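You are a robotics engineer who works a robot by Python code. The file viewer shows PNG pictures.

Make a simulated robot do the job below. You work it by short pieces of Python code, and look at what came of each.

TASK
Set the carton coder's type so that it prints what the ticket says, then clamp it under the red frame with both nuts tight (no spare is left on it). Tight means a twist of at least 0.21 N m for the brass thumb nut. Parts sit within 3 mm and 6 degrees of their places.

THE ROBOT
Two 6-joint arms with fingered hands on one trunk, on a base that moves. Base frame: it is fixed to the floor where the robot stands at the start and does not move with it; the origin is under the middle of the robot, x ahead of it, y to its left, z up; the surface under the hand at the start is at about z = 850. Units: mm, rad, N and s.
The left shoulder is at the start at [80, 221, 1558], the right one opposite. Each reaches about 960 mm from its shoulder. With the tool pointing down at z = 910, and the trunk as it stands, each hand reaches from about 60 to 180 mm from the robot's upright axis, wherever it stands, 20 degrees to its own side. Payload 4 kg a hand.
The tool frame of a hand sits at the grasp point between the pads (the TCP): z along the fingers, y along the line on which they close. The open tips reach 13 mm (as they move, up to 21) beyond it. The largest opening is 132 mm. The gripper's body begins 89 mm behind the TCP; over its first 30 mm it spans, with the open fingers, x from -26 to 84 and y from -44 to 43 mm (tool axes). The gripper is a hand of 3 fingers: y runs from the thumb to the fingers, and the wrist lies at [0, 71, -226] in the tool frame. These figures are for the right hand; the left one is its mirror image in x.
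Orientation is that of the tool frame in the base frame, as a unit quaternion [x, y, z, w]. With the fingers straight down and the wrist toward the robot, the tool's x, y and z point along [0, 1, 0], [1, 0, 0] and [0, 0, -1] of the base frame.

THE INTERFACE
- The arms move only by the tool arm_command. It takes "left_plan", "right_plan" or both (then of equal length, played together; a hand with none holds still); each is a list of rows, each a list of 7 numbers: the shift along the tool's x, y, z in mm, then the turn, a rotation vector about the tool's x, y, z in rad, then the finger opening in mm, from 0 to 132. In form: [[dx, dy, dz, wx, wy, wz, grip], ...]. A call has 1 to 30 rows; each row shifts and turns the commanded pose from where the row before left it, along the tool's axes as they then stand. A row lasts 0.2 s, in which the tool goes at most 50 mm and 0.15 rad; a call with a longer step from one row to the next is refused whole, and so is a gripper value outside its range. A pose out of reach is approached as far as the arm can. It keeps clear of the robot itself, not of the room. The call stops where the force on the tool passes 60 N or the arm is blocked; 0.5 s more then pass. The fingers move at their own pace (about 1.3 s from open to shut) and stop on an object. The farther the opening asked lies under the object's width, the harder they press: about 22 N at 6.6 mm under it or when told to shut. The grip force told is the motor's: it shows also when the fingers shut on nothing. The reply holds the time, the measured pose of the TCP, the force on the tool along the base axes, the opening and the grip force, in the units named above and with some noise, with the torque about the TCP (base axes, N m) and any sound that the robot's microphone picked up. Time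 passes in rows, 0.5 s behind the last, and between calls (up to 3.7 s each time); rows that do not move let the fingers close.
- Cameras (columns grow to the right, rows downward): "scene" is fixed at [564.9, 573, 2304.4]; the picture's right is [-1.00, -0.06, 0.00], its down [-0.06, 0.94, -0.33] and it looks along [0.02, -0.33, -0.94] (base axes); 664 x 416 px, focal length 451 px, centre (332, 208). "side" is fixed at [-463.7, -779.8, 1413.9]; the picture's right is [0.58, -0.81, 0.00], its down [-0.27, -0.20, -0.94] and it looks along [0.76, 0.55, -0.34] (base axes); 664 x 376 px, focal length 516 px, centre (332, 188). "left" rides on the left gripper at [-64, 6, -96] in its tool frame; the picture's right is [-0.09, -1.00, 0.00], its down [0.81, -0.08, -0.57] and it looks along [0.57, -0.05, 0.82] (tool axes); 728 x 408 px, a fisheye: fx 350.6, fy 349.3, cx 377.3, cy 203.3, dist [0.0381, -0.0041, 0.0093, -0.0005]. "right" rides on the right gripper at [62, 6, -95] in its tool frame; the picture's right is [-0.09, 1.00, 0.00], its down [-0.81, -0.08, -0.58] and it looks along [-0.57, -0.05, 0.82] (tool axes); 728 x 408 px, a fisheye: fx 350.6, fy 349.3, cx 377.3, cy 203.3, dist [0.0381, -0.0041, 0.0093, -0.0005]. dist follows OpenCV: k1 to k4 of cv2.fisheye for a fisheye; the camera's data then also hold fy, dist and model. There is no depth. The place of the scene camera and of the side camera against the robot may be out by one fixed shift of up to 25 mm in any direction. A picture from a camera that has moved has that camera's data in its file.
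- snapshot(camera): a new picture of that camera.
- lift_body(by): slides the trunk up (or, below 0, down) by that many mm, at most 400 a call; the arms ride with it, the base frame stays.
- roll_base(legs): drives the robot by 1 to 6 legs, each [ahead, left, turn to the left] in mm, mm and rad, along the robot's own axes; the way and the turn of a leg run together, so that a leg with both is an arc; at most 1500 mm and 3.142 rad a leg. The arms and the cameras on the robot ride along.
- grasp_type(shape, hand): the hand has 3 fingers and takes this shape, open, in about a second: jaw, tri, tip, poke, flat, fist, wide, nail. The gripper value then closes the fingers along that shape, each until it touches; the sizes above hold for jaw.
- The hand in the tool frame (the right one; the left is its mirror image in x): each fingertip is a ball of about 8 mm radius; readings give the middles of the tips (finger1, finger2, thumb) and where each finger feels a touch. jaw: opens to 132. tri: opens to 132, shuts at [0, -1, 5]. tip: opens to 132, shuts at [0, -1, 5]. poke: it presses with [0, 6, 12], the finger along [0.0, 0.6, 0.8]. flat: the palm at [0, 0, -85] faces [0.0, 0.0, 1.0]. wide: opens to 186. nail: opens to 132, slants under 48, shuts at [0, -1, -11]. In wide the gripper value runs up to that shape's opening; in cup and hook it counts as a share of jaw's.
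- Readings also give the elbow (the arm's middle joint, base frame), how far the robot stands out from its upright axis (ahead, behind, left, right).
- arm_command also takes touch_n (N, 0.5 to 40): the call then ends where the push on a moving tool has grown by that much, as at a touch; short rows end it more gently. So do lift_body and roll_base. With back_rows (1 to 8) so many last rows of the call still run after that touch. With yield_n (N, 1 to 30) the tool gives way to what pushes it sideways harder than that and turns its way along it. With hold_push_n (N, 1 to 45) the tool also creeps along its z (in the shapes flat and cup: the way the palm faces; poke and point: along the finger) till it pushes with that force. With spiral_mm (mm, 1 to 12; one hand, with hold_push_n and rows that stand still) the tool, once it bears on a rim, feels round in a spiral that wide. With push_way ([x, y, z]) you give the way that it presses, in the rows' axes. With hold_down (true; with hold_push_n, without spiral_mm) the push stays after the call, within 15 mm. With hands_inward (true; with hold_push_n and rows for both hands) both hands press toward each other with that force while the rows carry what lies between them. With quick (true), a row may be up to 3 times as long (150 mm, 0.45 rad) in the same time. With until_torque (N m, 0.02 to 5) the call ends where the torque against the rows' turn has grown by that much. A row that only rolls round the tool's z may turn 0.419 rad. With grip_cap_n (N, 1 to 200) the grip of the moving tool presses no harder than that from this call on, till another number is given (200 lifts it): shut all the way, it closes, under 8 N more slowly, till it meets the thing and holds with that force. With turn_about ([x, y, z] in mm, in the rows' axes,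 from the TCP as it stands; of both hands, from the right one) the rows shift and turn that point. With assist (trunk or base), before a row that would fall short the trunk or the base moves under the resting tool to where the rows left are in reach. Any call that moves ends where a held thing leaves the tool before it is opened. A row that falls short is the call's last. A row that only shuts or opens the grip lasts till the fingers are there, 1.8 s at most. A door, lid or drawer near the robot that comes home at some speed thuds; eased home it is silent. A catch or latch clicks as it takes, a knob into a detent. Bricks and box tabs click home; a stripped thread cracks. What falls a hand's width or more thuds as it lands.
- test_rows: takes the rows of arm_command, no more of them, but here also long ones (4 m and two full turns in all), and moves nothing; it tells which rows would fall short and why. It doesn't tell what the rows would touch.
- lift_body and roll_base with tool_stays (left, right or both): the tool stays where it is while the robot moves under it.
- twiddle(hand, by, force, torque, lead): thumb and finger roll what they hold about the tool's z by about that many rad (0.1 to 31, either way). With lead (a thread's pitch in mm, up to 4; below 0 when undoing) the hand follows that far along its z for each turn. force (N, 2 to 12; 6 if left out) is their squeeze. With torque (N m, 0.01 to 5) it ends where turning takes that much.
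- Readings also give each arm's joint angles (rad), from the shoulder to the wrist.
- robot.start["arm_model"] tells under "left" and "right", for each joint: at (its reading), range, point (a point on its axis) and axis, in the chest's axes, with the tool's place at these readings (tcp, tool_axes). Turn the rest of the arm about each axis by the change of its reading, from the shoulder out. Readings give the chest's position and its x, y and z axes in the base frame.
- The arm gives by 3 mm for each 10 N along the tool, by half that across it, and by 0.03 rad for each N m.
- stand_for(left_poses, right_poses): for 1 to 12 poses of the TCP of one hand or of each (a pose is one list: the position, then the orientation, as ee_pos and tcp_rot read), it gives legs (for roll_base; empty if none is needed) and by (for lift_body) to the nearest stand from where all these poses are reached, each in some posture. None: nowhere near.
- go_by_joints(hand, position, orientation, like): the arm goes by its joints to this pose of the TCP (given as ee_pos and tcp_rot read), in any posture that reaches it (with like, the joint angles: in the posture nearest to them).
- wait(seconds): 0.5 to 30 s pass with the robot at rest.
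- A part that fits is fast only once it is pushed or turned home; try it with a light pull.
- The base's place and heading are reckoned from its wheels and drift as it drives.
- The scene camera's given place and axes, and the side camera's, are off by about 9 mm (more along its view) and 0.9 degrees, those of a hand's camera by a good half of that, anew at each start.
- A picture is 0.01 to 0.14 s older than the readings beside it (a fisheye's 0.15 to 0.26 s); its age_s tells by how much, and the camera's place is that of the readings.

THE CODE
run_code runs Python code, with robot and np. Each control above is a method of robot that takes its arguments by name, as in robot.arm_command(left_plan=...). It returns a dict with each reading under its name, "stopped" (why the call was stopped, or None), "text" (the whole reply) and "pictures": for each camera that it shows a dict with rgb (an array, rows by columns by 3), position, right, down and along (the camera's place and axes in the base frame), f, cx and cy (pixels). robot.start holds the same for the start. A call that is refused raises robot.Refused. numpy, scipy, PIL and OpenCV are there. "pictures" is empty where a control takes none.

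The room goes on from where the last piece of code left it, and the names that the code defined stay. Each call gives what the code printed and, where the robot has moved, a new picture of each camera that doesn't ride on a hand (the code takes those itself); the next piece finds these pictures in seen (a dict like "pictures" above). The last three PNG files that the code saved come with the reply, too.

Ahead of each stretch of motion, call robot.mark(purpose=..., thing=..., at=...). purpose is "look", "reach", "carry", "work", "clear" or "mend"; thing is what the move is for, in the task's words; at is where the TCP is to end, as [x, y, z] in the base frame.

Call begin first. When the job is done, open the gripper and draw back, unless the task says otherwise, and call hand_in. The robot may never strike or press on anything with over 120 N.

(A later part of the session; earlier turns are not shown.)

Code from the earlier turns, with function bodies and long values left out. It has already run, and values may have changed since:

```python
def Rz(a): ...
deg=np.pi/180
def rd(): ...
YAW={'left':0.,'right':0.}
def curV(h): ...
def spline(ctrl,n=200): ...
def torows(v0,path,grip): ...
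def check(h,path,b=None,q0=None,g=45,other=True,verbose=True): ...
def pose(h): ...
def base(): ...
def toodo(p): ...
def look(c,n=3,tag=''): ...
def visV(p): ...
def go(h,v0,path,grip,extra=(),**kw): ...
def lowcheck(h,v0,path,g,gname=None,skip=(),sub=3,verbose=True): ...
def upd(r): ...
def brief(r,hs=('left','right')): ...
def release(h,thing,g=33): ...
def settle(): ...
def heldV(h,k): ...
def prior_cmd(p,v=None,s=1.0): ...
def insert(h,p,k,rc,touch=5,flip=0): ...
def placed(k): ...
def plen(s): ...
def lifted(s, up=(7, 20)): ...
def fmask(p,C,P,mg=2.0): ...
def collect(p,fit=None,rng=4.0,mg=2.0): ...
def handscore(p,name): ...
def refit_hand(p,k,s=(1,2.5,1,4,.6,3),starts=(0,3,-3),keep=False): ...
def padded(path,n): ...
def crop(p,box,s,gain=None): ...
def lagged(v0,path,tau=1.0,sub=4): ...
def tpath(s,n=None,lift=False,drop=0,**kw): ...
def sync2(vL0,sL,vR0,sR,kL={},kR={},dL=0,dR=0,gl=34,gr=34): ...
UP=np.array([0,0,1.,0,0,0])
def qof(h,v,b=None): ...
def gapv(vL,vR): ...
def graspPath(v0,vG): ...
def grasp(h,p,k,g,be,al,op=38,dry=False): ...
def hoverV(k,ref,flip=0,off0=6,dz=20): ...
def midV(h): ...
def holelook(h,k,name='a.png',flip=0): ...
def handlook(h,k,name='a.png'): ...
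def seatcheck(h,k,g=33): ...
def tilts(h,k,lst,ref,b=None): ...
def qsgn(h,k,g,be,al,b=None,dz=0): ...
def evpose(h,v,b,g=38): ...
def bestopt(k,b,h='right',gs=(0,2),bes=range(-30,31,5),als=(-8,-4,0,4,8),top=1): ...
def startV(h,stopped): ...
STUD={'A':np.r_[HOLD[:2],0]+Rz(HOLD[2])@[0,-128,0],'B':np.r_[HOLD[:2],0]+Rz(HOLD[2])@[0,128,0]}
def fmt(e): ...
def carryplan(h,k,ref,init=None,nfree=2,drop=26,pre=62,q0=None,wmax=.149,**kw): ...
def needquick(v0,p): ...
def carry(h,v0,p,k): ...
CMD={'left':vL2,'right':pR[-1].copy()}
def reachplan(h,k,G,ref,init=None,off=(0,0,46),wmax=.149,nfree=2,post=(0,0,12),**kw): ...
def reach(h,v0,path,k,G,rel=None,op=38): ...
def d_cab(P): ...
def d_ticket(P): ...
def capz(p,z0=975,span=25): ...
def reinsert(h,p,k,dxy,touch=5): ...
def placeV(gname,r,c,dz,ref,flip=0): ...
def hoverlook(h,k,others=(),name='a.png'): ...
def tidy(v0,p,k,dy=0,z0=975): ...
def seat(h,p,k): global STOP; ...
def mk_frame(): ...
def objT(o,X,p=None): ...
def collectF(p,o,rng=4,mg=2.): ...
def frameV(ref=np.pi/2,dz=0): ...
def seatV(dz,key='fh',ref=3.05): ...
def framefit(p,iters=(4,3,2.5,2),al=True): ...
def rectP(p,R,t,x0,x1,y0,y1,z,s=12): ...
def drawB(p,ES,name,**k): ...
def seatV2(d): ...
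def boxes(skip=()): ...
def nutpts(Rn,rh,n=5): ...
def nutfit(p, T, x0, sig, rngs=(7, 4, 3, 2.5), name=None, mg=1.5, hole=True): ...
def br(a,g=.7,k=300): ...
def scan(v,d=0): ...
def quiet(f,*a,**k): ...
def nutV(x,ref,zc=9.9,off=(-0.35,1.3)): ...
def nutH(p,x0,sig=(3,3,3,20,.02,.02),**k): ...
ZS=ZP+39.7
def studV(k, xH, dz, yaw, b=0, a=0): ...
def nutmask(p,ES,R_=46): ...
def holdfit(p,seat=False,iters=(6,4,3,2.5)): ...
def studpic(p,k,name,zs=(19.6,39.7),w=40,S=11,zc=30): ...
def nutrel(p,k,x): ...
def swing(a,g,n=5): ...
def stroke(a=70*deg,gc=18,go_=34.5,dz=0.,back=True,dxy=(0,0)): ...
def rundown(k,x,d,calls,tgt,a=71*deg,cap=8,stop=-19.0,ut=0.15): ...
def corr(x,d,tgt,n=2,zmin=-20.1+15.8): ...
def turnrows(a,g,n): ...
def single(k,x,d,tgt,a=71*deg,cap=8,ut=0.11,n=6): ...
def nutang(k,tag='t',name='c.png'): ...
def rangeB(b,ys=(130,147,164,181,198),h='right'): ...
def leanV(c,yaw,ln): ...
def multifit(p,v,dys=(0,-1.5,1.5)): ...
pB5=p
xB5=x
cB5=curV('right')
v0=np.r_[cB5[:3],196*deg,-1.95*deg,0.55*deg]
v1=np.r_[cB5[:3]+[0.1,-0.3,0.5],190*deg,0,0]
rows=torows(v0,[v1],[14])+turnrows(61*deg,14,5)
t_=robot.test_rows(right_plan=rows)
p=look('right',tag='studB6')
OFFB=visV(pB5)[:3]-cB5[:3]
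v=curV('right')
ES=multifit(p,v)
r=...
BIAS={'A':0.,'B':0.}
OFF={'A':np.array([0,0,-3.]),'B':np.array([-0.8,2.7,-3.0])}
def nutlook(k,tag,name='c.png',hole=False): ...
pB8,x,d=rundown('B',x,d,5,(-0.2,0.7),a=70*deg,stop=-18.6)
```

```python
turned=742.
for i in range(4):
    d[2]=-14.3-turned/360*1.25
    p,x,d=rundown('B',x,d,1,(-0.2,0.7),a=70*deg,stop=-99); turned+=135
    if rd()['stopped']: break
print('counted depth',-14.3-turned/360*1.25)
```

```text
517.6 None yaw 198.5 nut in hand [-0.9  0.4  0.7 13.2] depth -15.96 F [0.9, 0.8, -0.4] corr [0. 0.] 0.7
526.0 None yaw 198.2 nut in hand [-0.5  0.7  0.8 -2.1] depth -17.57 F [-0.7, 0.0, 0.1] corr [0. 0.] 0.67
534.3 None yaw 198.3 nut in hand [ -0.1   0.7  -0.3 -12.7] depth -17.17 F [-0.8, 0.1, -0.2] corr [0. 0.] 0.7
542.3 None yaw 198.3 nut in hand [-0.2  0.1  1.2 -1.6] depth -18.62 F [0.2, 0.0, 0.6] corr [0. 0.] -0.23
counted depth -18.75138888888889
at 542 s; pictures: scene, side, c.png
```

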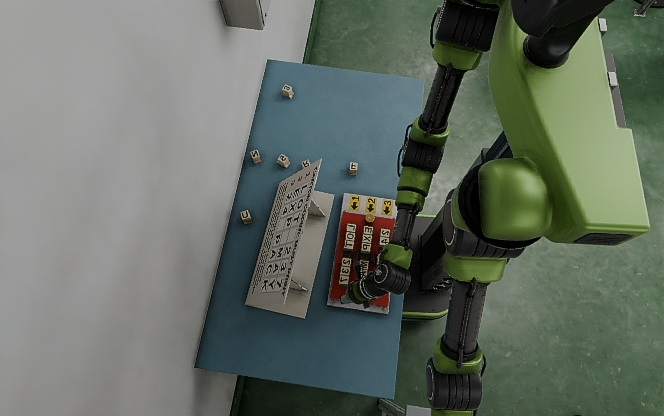

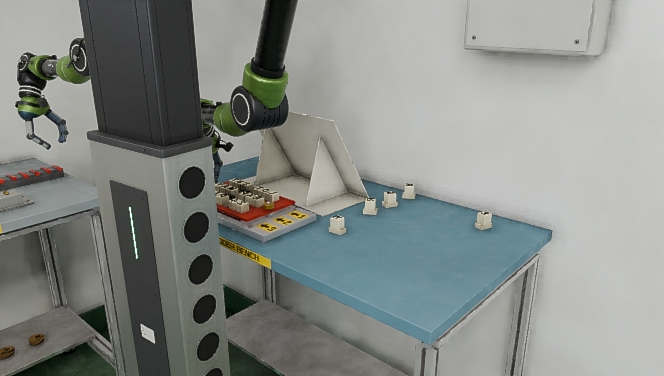

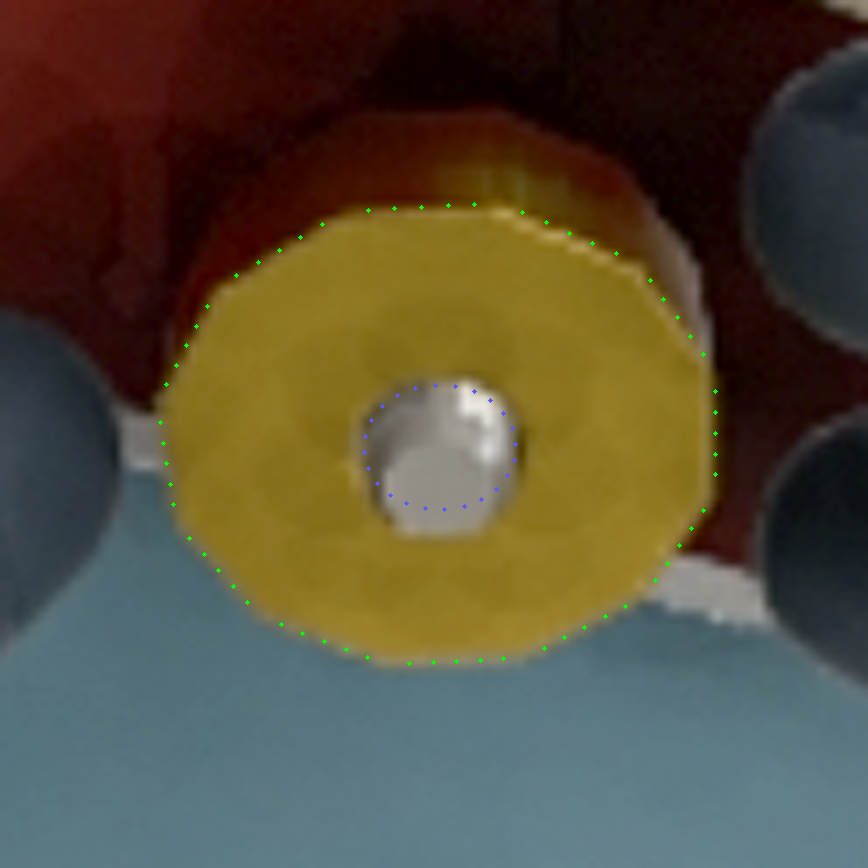

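```python
for i in range(6):
    d[2]=max(-14.3-turned/360*1.25,-19.5)
    o=single('B',x,d,(-0.2,0.7),a=70*deg,n=7)
    if o is None: break
    p,x,d=o; turned+=67.5
print(turned); print('nut angle',nutang('B')[:3])
```

```text
545.1 None yaw 128.2 F [0.9, -0.1, 0.3] M [0.03, 0.02, 0.01] gf 8.8 touch [[8.7, 13.1, 5.0], [-9.0, 11.5, 4.8], [2.1, -13.6, 3.4]]
    yaw 198.3 nut in hand [-0.3  0.4  2.1 -9.6] depth -18.75 corr [0. 0.] 0.56 None
550.0 None yaw 128.5 F [1.9, -2.5, 0.3] M [0.04, -0.01, 0.01] gf 8.2 touch [[6.2, 12.6, 5.1], [-6.6, 13.2, 5.1], [0.2, -13.5, 3.3]]
    yaw 198.0 nut in hand [-0.5  0.5  1.1 12.2] depth -18.76 corr [0. 0.] 0.7 None
555.3 stopped in row 8 (right hand): the torque grew by the amount asked; the commanded pose is now the measured one yaw 133.2 F [1.5, -0.8, 0.8] M [-0.03, -0.02, 0.02] gf 8.6 touch [[6.6, 12.7, 4.7], [-7.2, 12.7, 5.2], [0.3, -13.2, 2.7]]
1417.0
nut angle (np.float64(21.618962401654017), array([-0.78185779,  0.43283427, -0.26102565,  9.94508812, -0.36559777, -0.85506239]), array([  0.41482184,   0.81958255, -19.15004775]))
at 555 s; pictures: scene, side, c.png
```

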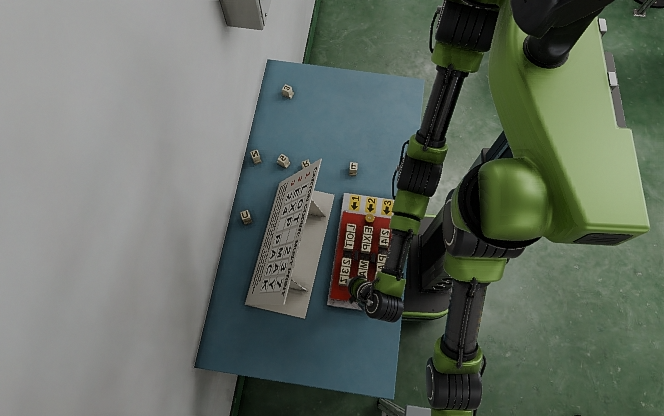

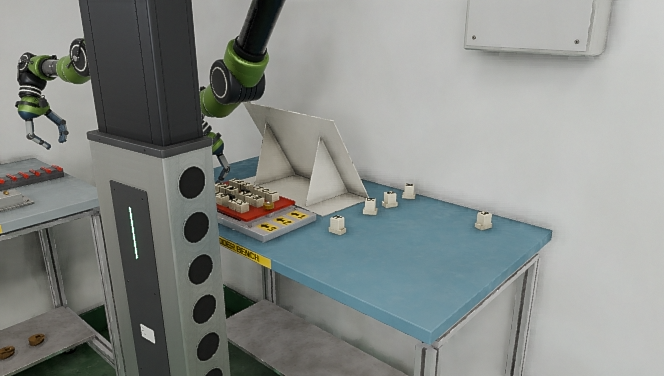

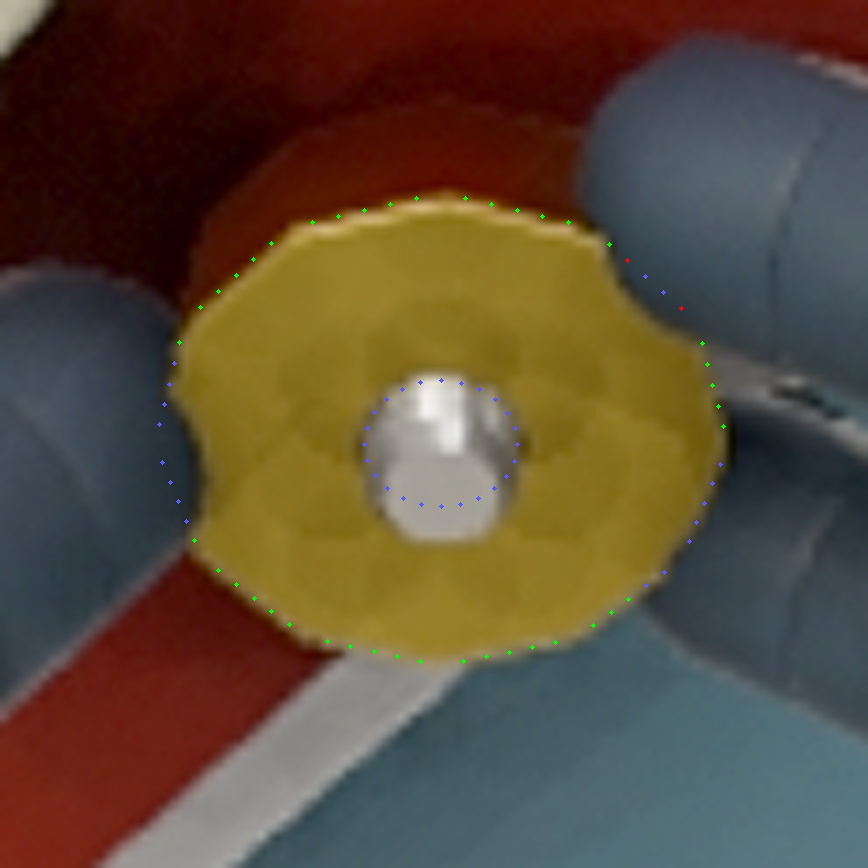

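```python
r=upd(robot.arm_command(right_plan=[[0,0,0,0,0,0,34.5],[0,0,-0.4,0,0,-0.1,34.5]]+turnrows(-(40*deg-0.1),34.5,3)+[[0,0,0,0,0,0,34.5]])); brief(r,('right',))
a0,x,d,p=nutang('B'); print(a0,x.round(1))
r=upd(robot.arm_command(right_plan=[[0,0,0,0,0,0,14],[0,0,0,0,0,0,14]]+[[0,0,0,0,0,0.025,14]]*4+[[0,0,0,0,0,0,14]]*2,grip_cap_n=20,until_torque=0.28))
brief(r,('right',)); print('nut angle',nutang('B')[:3])
```

```text
t 557.5 stopped None chest z 1543.2
  right [488.1 361.9 905.3] [173.6   0.1  -0.1] F [-0.3, -0.3, -0.3] M [-0.02, 0.0, -0.01] w 35.2 gf 0.1 q [-1.368, 0.36, 0.0, 1.108, -0.703, -1.435, -1.569] touch None
21.298408590517113 [-1.6  0.1 -0.5 -1.9  0.  -0.2]
t 560.5 stopped None chest z 1543.2
  right [488.5 361.7 905. ] [168.1   0.3  -0.2] F [0.93, 0.21, -0.02] M [0.01, 0.04, 0.13] w 23.7 gf 20.2 q [-1.367, 0.382, 0.0, 1.072, -0.698, -1.487, -1.491] touch [[6.9, 12.1, 3.8], [-8.0, 12.0, 5.3], [1.3, -14.3, 2.8]]
nut angle (np.float64(18.43011618517818), array([-1.39926562,  0.18508641, -0.44701391,  0.25703611,  0.27848625, -0.36253752]), array([  0.24266455,   0.88532357, -18.85248669]))
at 561 s; pictures: scene, side, c.png
```

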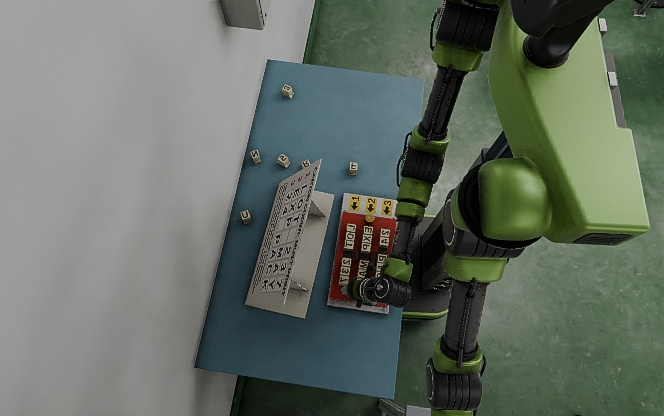

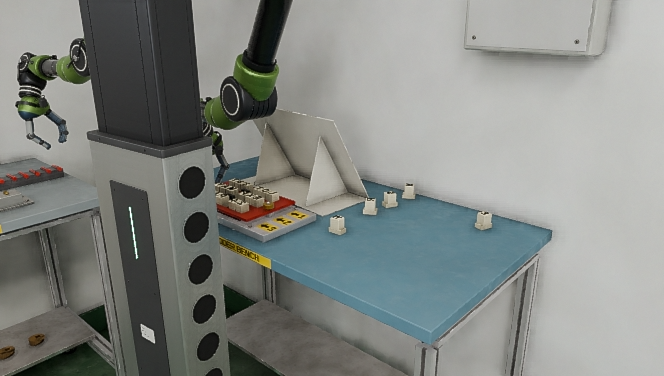

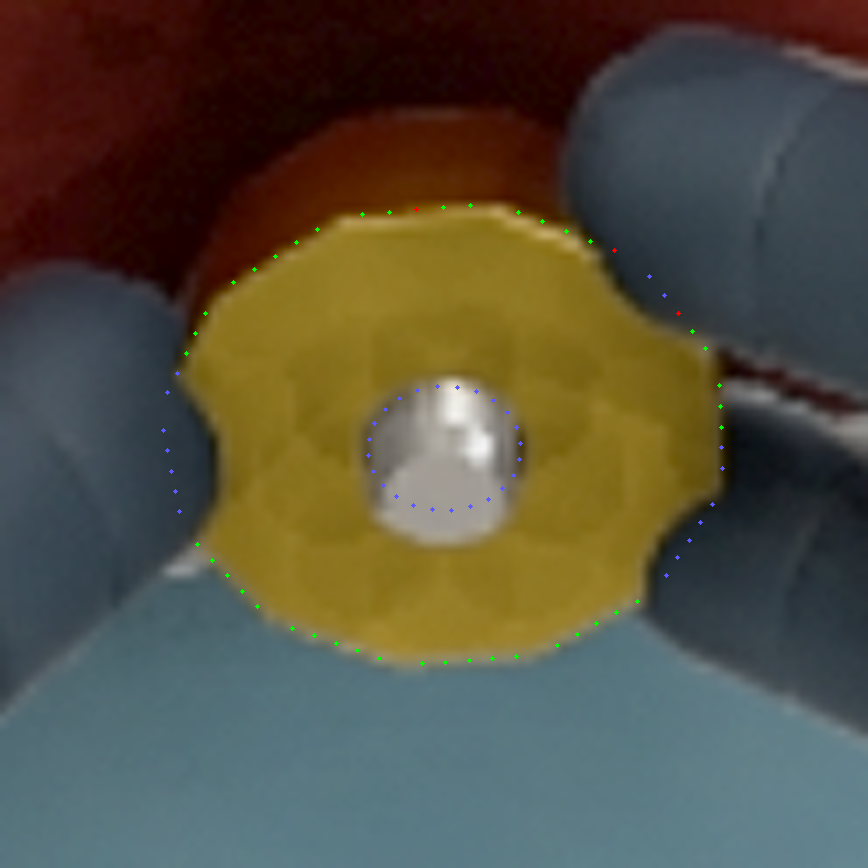

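```python
r=upd(robot.arm_command(right_plan=[[0,0,0,0,0,0.02,14]]*7+[[0,0,0,0,0,0,14]]*2,until_torque=0.2))
brief(r,('right',)); print('nut angle',nutang('B')[:3]); r=settle(); print(r['right_moment'],r['right_mean force'])
```

```text
t 562.4 stopped None chest z 1543.2
  right [488.3 361.7 904.9] [160.    0.1   0.3] F [0.7, -0.31, 0.12] M [0.0, 0.06, 0.21] w 23.7 gf 20.1 q [-1.368, 0.419, 0.0, 1.014, -0.693, -1.564, -1.368] touch [[7.5, 12.3, 3.9], [-7.8, 12.4, 5.1], [1.8, -13.7, 2.1]]
nut angle (np.float64(11.266635827100885), array([-1.48160144,  0.21376323, -0.41325936,  0.78495136, -0.05814517, -0.26213562]), array([  0.16660539,   0.84345032, -18.83102639]))
[-0.01, 0.03, 0.19] [0.74, -0.39, 0.56]
at 563 s; pictures: scene, side, c.png
```

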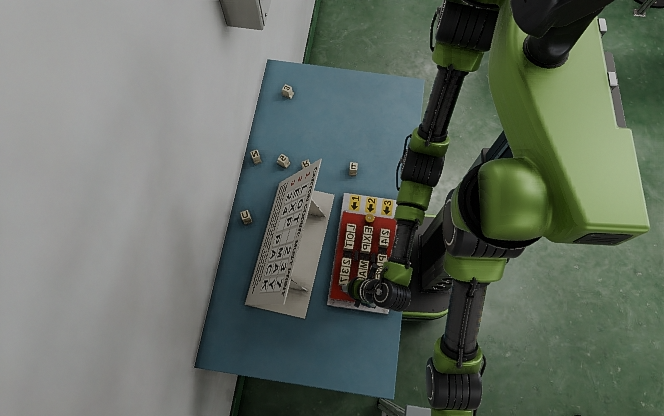

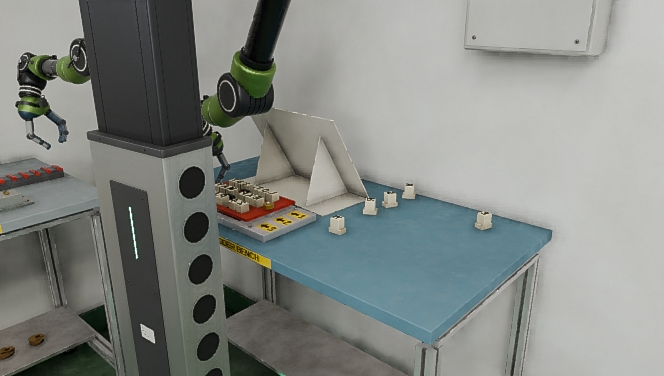

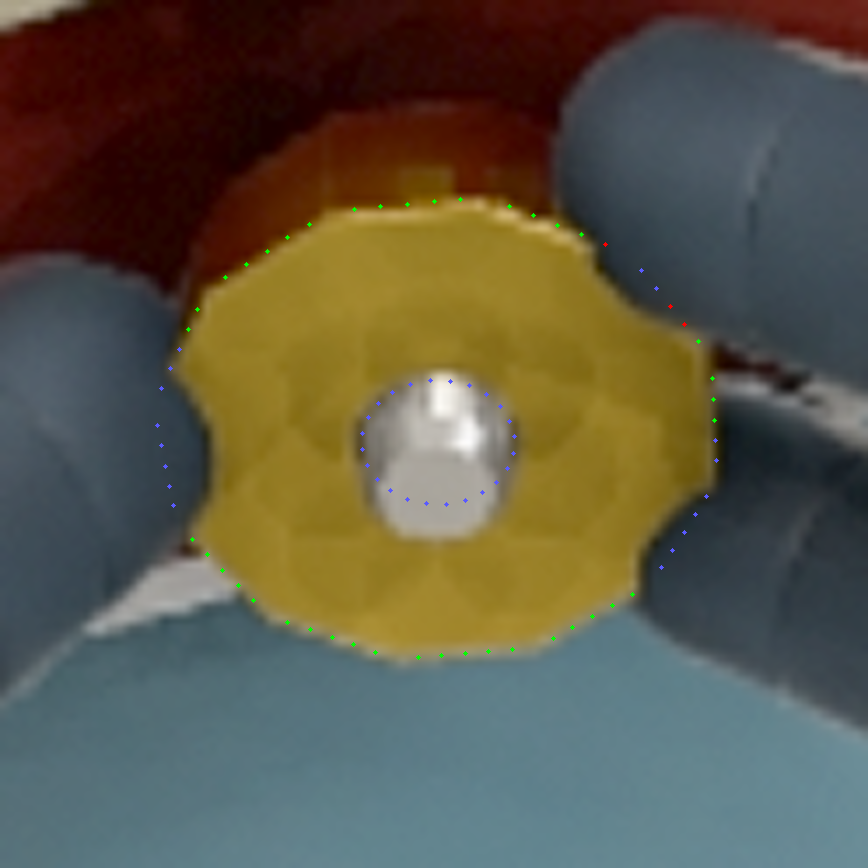

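```python
r=upd(robot.arm_command(right_plan=[[0,0,0,0,0,0.028,14]]*7+[[0,0,0,0,0,0,14]]*2,until_torque=0.16))
brief(r,('right',)); print([l for l in r['text'].split('\n') if 'sound' in l or 'heard' in l or 'crack' in l]); a0,x,d,pBt=nutang('B'); print('nut angle',a0,x.round(1)); r=settle(); print(r['right_moment'],r['right_mean force'])
```

```text
t 565.6 stopped None chest z 1543.2
  right [488.2 361.7 905.1] [149.4   0.2   0.1] F [-1.97, -3.3, -0.01] M [0.01, 0.07, 0.27] w 23.7 gf 20.4 q [-1.36, 0.468, 0.0, 0.939, -0.656, -1.651, -1.215] touch [[6.9, 13.9, 3.8], [-8.3, 11.7, 5.2], [1.4, -13.6, 2.5]]
[]
nut angle 1.083861520990581 [-1.3  0.3 -0.2  1.5  0.2 -0.6]
[-0.01, 0.07, 0.25] [-2.11, -3.21, 0.0]
at 566 s; pictures: scene, side, c.png
```

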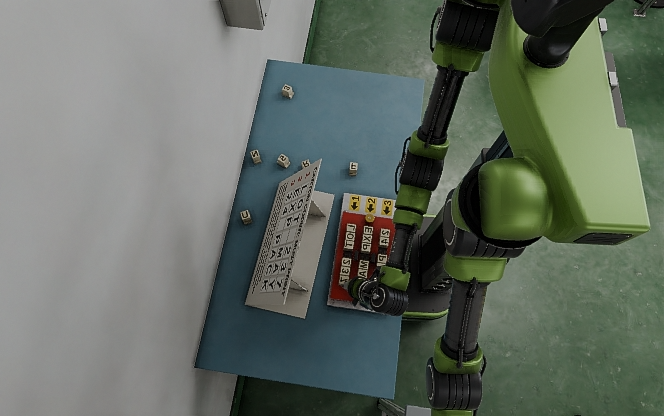

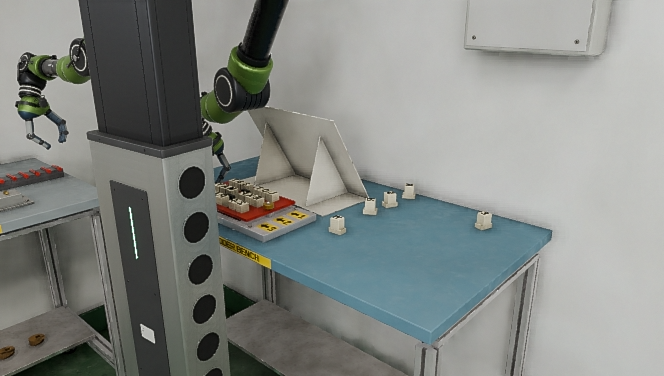

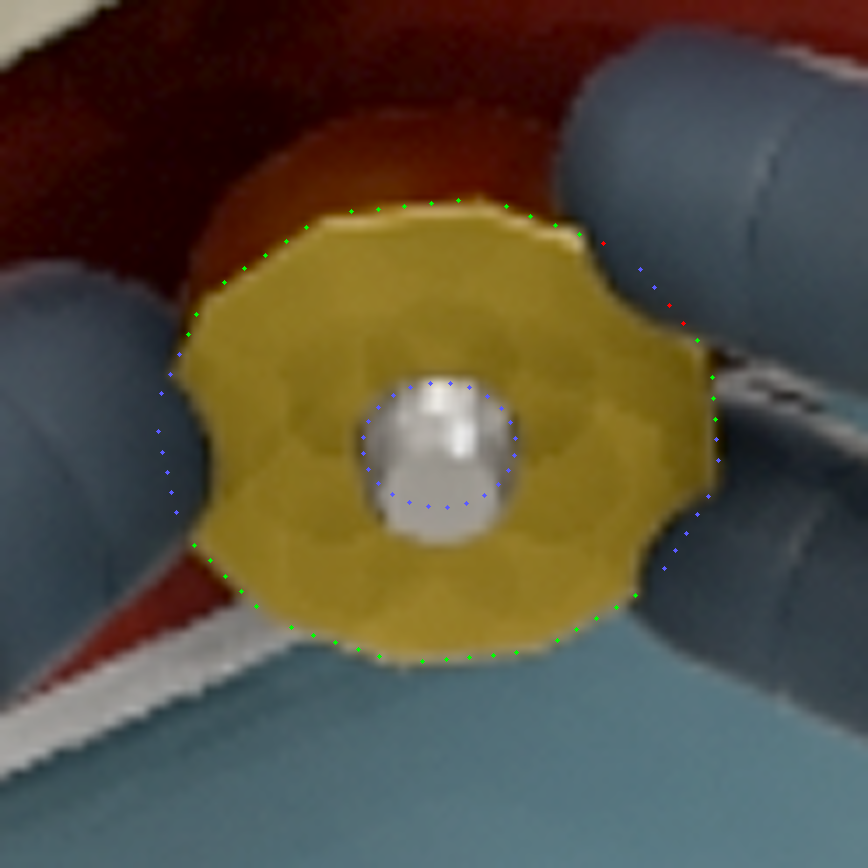

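```python
R=pose('right')[1]; sh=R.T@np.array([-0.25,-0.4,0])
r=upd(robot.arm_command(right_plan=[[float(sh[0]/2),float(sh[1]/2),0,0,0,0.025,14]]*2+[[0,0,0,0,0,0.025,14]]*3+[[0,0,0,0,0,0,14]]*2,until_torque=0.12))
brief(r,('right',)); a0,x,d,pBt=nutang('B'); print('nut angle',a0,x.round(1)); r=settle(); print(r['right_moment'],r['right_mean force'])
```

```text
t 568.8 stopped None chest z 1543.2
  right [488.6 361.9 905.2] [142.   0.   0.] F [-2.02, -2.05, 0.09] M [0.02, 0.09, 0.31] w 23.9 gf 20.4 q [-1.354, 0.494, 0.0, 0.895, -0.625, -1.705, -1.103] touch [[7.3, 13.0, 3.6], [-8.3, 12.9, 5.0], [1.3, -14.4, 2.8]]
nut angle 25.331028274867208 [-1.7  0.5 -0.   3.1  0.1 -0.4]
[0.01, 0.05, 0.29] [-2.4, -1.74, -0.05]
at 569 s; pictures: scene, side, c.png
```

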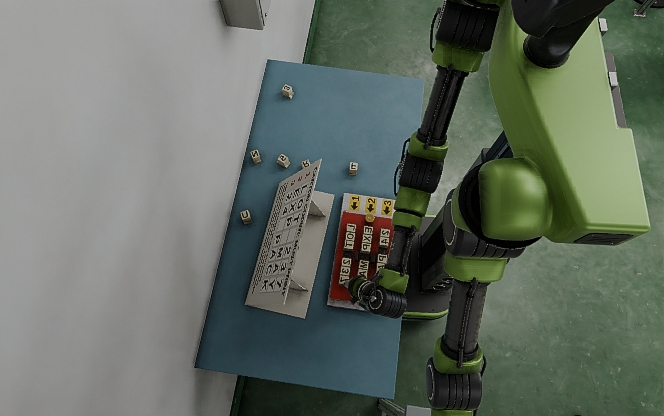

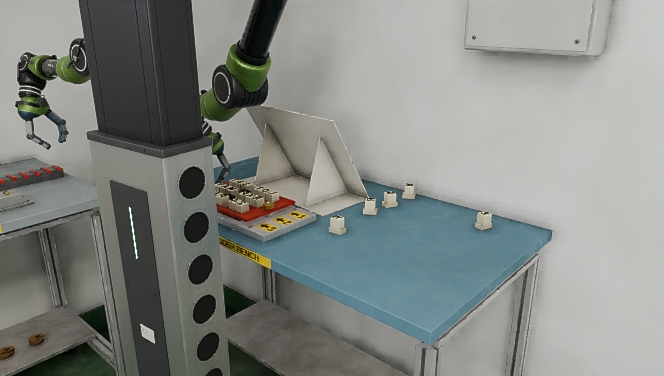

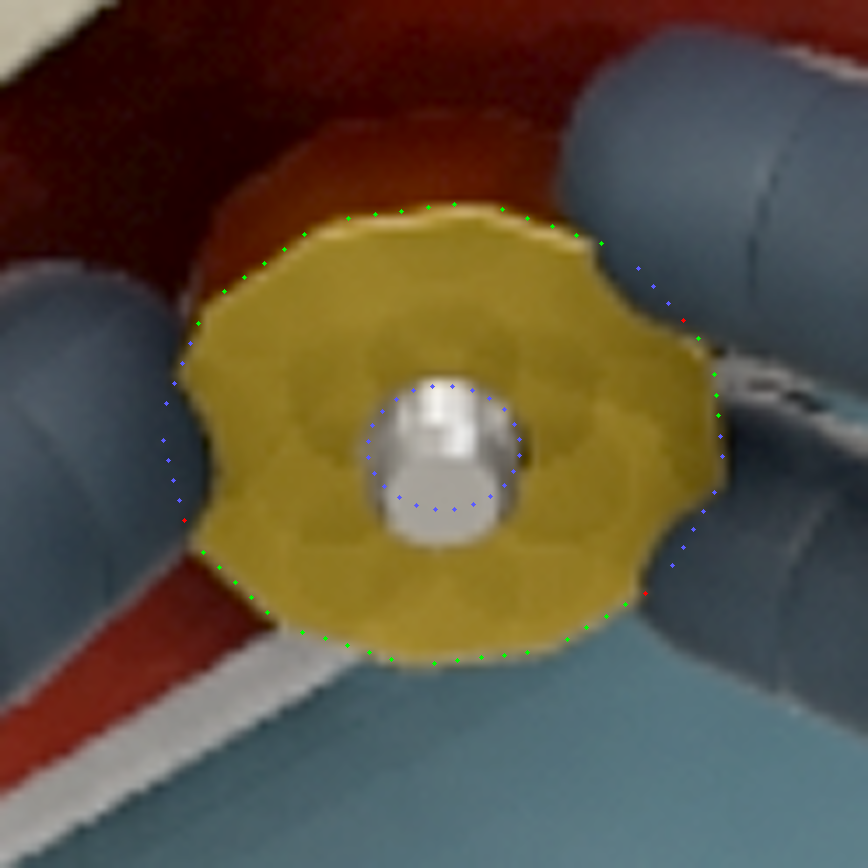

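```python
vB=visV(pBt); vAg=studV('A',np.array([-0.2,1.0,1.2,0,0,0]),-19.4,197.5*deg); vhA=vAg+UP*30
s=spline(np.array([vB,vB+UP*52,np.r_[476,237,952,170*deg,0,0],vhA+UP*16,vhA])); pth=tpath(s,lift=True); qs,cl=check('right',np.vstack([pth,vAg]),g=36); lc=lowcheck('right',pth[1],pth[2:],36); print(np.c_[pth[:,:3].round(),(pth[:,3]/deg).round()])
assert min([v[0] for v in lc.values()]+[99])>8
r=release('right','second brass thumb nut',35)
robot.mark(purpose='reach',thing='first brass thumb nut',at=toodo(vAg))
r=go('right',vB,pth,[35]*2+[38]*(len(pth)-2)); r=settle(); CMD['right']=vhA.copy(); brief(r,('right',))
p=look('right',tag='chkA'); pC1=p; v=curV('right'); v[:3]+=[-0.5,1.5,-3]; ES=multifit(p,v); drawB(p,ES,'a.png',box=(170,0,600,400),s=3)
x=nutfit(p,lambda x:(Rz(x[2]*deg),np.r_[x[:2],ZS-5.4],x[3],x[4]),[*STUD['A'][:2],15.7,14.7,4],np.array([3,3,20,1,1.]),name='b.png',hole=False); xC1=x
```

```text
right rows 12 joint margins [0.51 0.73 0.52 2.16 0.21 0.87] max dq [0.03 0.14 0.24 0.04 0.12 0.18] 
  clear wall/ticket/column/table/other [394. 104.  75.  40. 136.] at [ 6 11  4 11  1] q end [-1.21 -0.42  0.    1.94 -0.59 -1.13 -2.08]
  near: {}
[[488. 364. 909. 142.]
 [488. 364. 922. 142.]
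 [487. 349. 937. 145.]
 [483. 312. 949. 154.]
 [480. 275. 952. 162.]
 [476. 238. 952. 170.]
 [473. 200. 951. 178.]
 [470. 163. 950. 186.]
 [467. 135. 947. 192.]
 [466. 117. 942. 196.]
 [465. 110. 934. 198.]]
t 574.2 stopped None chest z 1544.1
  right [462.8 106.4 939.9] [196.6   0.1  -0.5] F [-0.47, -0.17, 0.39] M [0.04, 0.01, 0.04] w 38.7 gf 0.0 q [-1.215, -0.417, 0.0, 2.044, -0.574, -1.227, -2.124] touch None
[np.int64(530), np.int64(530), np.int64(530)]
  n 619 med 0.41 inl 0.86 tool [462.34 108.33 937.11] [196.4    0.27  -0.42]
  nut [463.92 109.54  14.73  14.71   4.  ] sd [0.03 0.04 0.76 0.03 1.  ] n 55 med 0.15
at 574 s; pictures: scene, side, a.png, b.png
```

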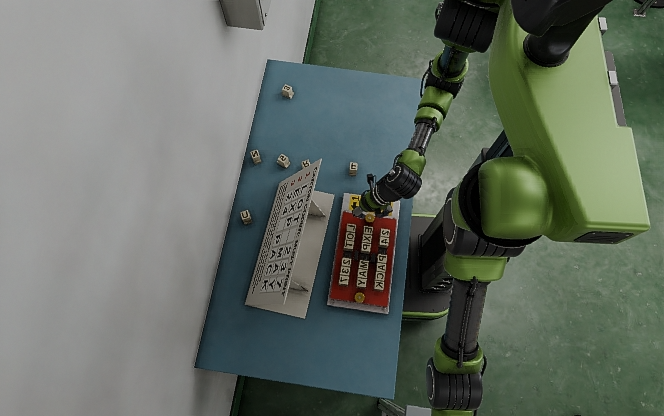

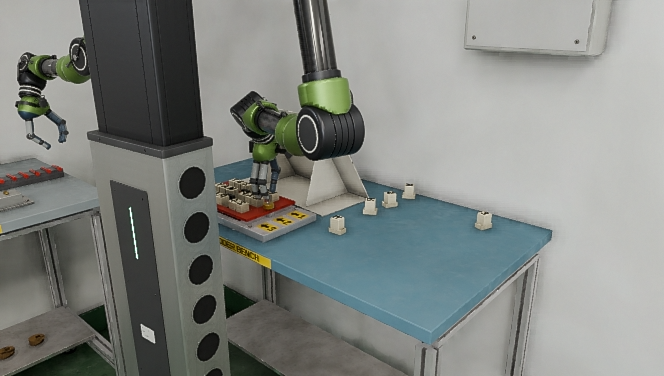

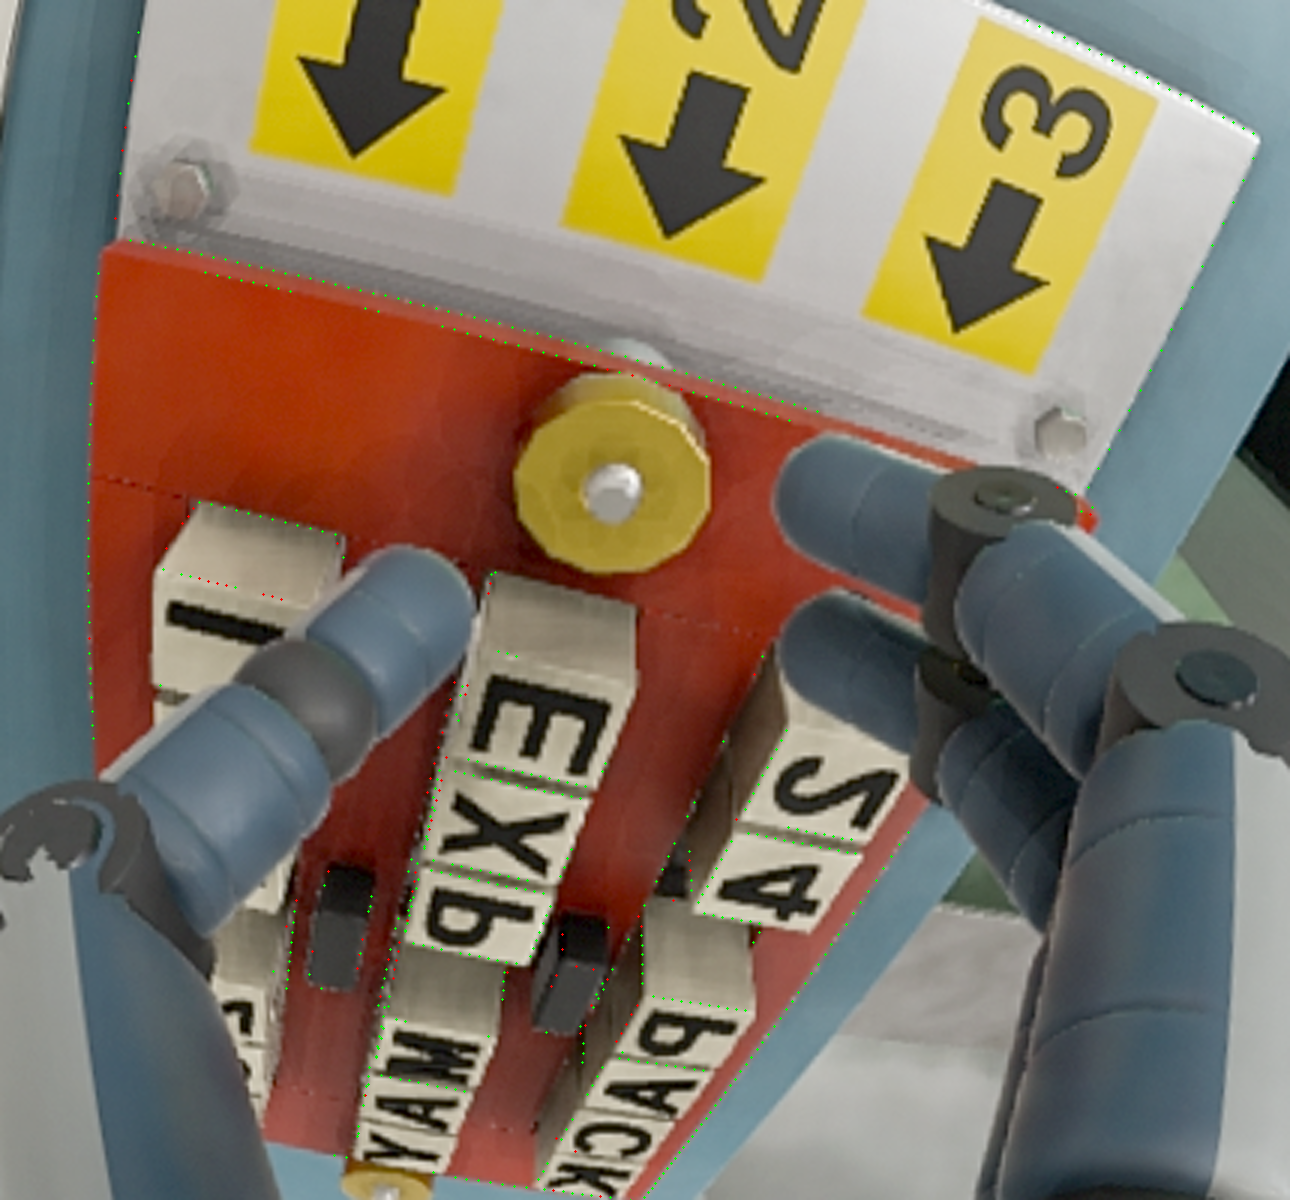

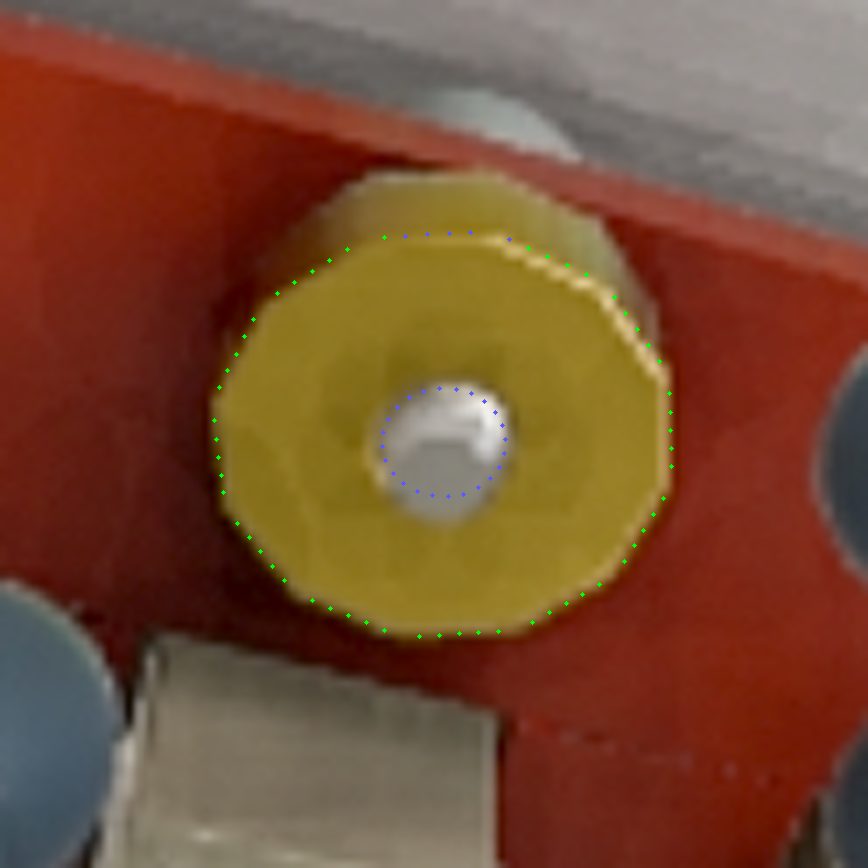

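```python
v0=visV(pC1); vG=vAg.copy(); vG[:2]+=xC1[:2]-STUD['A'][:2]; vG[0]-=0.6; vG[2]+=0.3; vG[3]=196.5*deg; pth=graspPath(v0,vG)
r=go('right',v0,pth,[38]*5,touch_n=4); print(r['stopped']); YAW['right']=190*deg; brief(r,('right',))
OFF['A']=visV(pC1)[:3]-np.array([462.8,106.4,939.9]); a0,x,d,p=nutang('A'); print(a0,x.round(1),d.round(1))
```

```text
None
t 576.1 stopped None chest z 1544.1
  right [465.  107.9 906.7] [197.2  -0.2   0. ] F [-0.2, -0.1, 0.8] M [0.01, -0.02, 0.0] w 38.7 gf 0.1 q [-1.211, -0.407, 0.0, 1.939, -0.599, -1.133, -2.073] touch None
13.652226377389638 [ 1.1  1.   1.6 -3.1  0.6  0.5] [ -0.1  -0.1 -19.1]
at 576 s; pictures: scene, side, c.png
```

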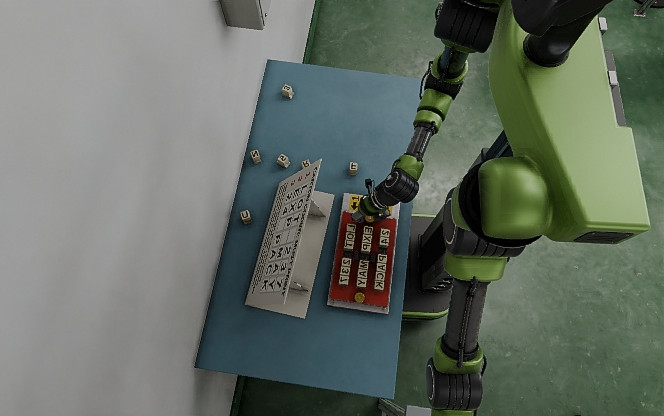

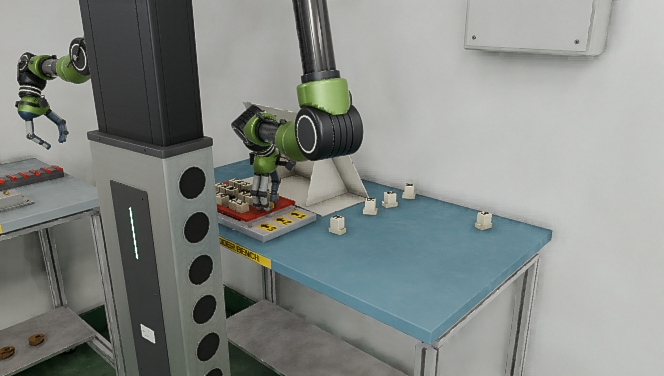

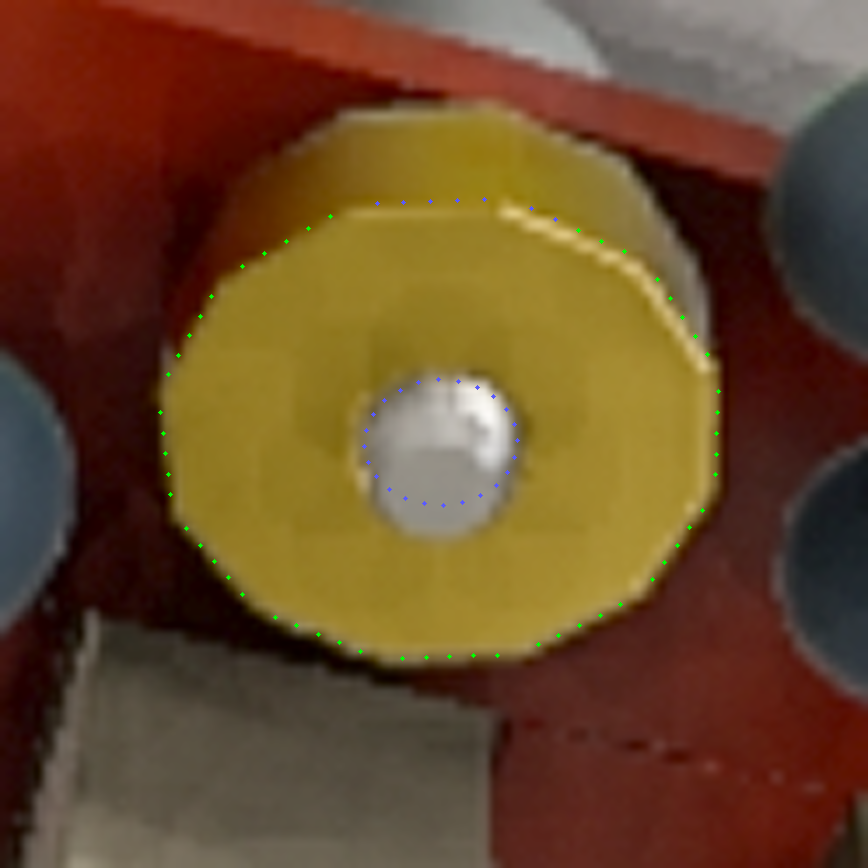

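```python
robot.mark(purpose='work',thing='first brass thumb nut',at=toodo(pose('right')[0]))
r=upd(robot.arm_command(right_plan=[[1.0,0,0.6,0,0,0,34],[0,0,0,0,0,0,14],[0,0,0,0,0,0,14]]+[[0,0,0,0,0,0.022,14]]*5+[[0,0,0,0,0,0,14]]*2,grip_cap_n=20,until_torque=0.31))
brief(r,('right',)); a0,x,d,p=nutang('A'); print('nut angle',a0,x.round(1)); r=settle(); print(r['right_moment'],r['right_mean force'])
```

```text
t 579.2 stopped None chest z 1544.1
  right [466.  108.9 905.9] [190.9  -0.2  -0.1] F [2.37, -0.28, 1.26] M [0.01, 0.04, 0.14] w 25.7 gf 19.9 q [-1.225, -0.391, 0.0, 1.925, -0.634, -1.208, -1.969] touch [[9.0, 12.3, 3.4], [-9.4, 13.1, 4.3], [-1.5, -12.7, 3.7]]
nut angle 13.276581672027362 [-0.4  1.4 -0.1  2.7  0.2 -0.2]
[-0.02, 0.05, 0.14] [2.51, -0.24, 1.09]
at 580 s; pictures: scene, side, c.png
```

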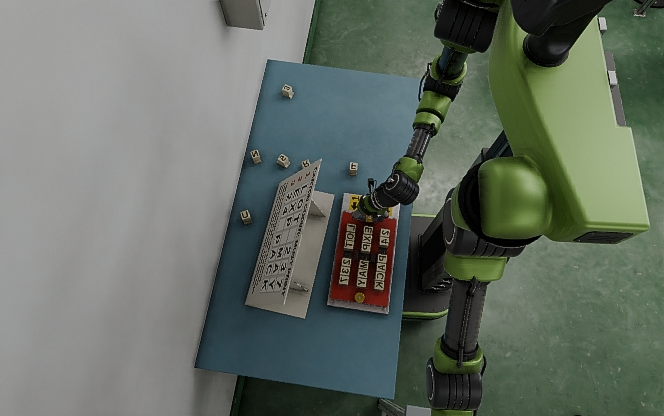

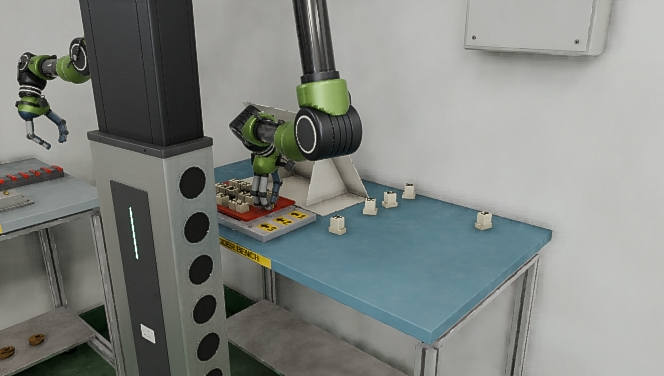

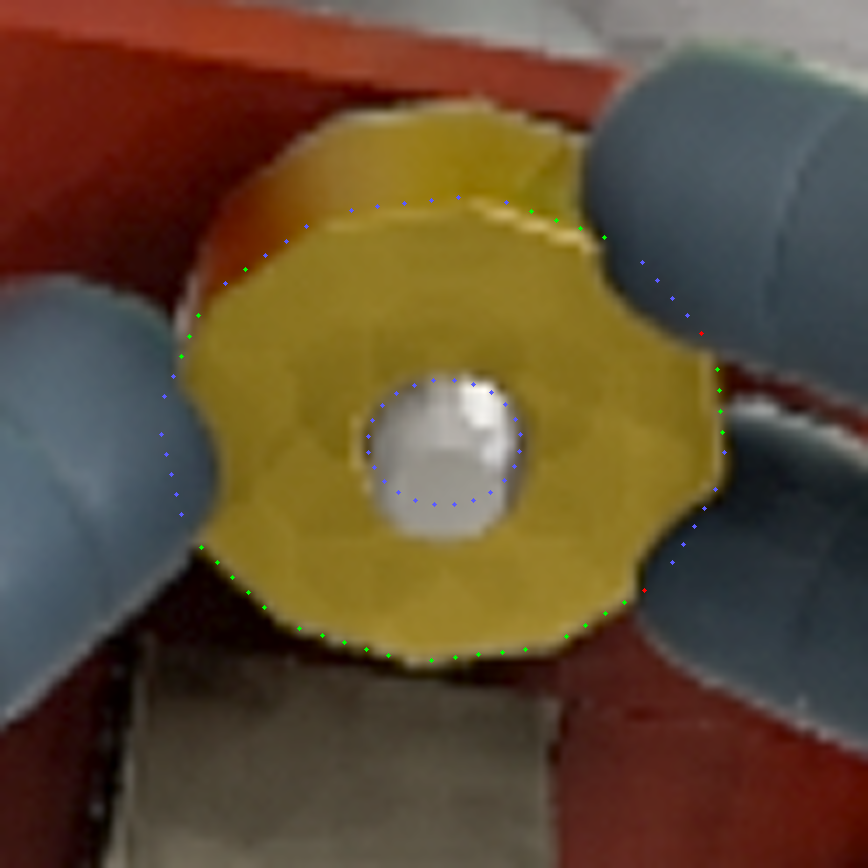

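```python
R=pose('right')[1]; sh=R.T@np.array([0.3,0,0.3])
r=upd(robot.arm_command(right_plan=[[float(sh[0]),float(sh[1]),float(sh[2]),0,0,0.02,14]]+[[0,0,0,0,0,0.02,14]]*5+[[0,0,0,0,0,0,14]]*2,until_torque=0.2))
brief(r,('right',)); a0,x,d,p=nutang('A'); print('nut angle',a0,x.round(1)); r=settle(); print(r['right_moment'],r['right_mean force'])
```

```text
t 581.6 stopped None chest z 1543.6
  right [466.  106.3 905.6] [184.1  -0.1   0.1] F [2.64, -3.28, 0.31] M [-0.02, 0.04, 0.15] w 25.6 gf 20.4 q [-1.244, -0.375, 0.0, 1.915, -0.665, -1.293, -1.855] touch [[8.1, 10.9, 4.0], [-10.7, 14.6, 3.9], [-0.7, -12.2, 2.9]]
nut angle 16.27055853164768 [-2.   1.   0.7 12.1  0.2 -0.2]
[0.02, 0.03, 0.15] [3.14, -2.26, 0.13]
at 582 s; pictures: scene, side, c.png
```

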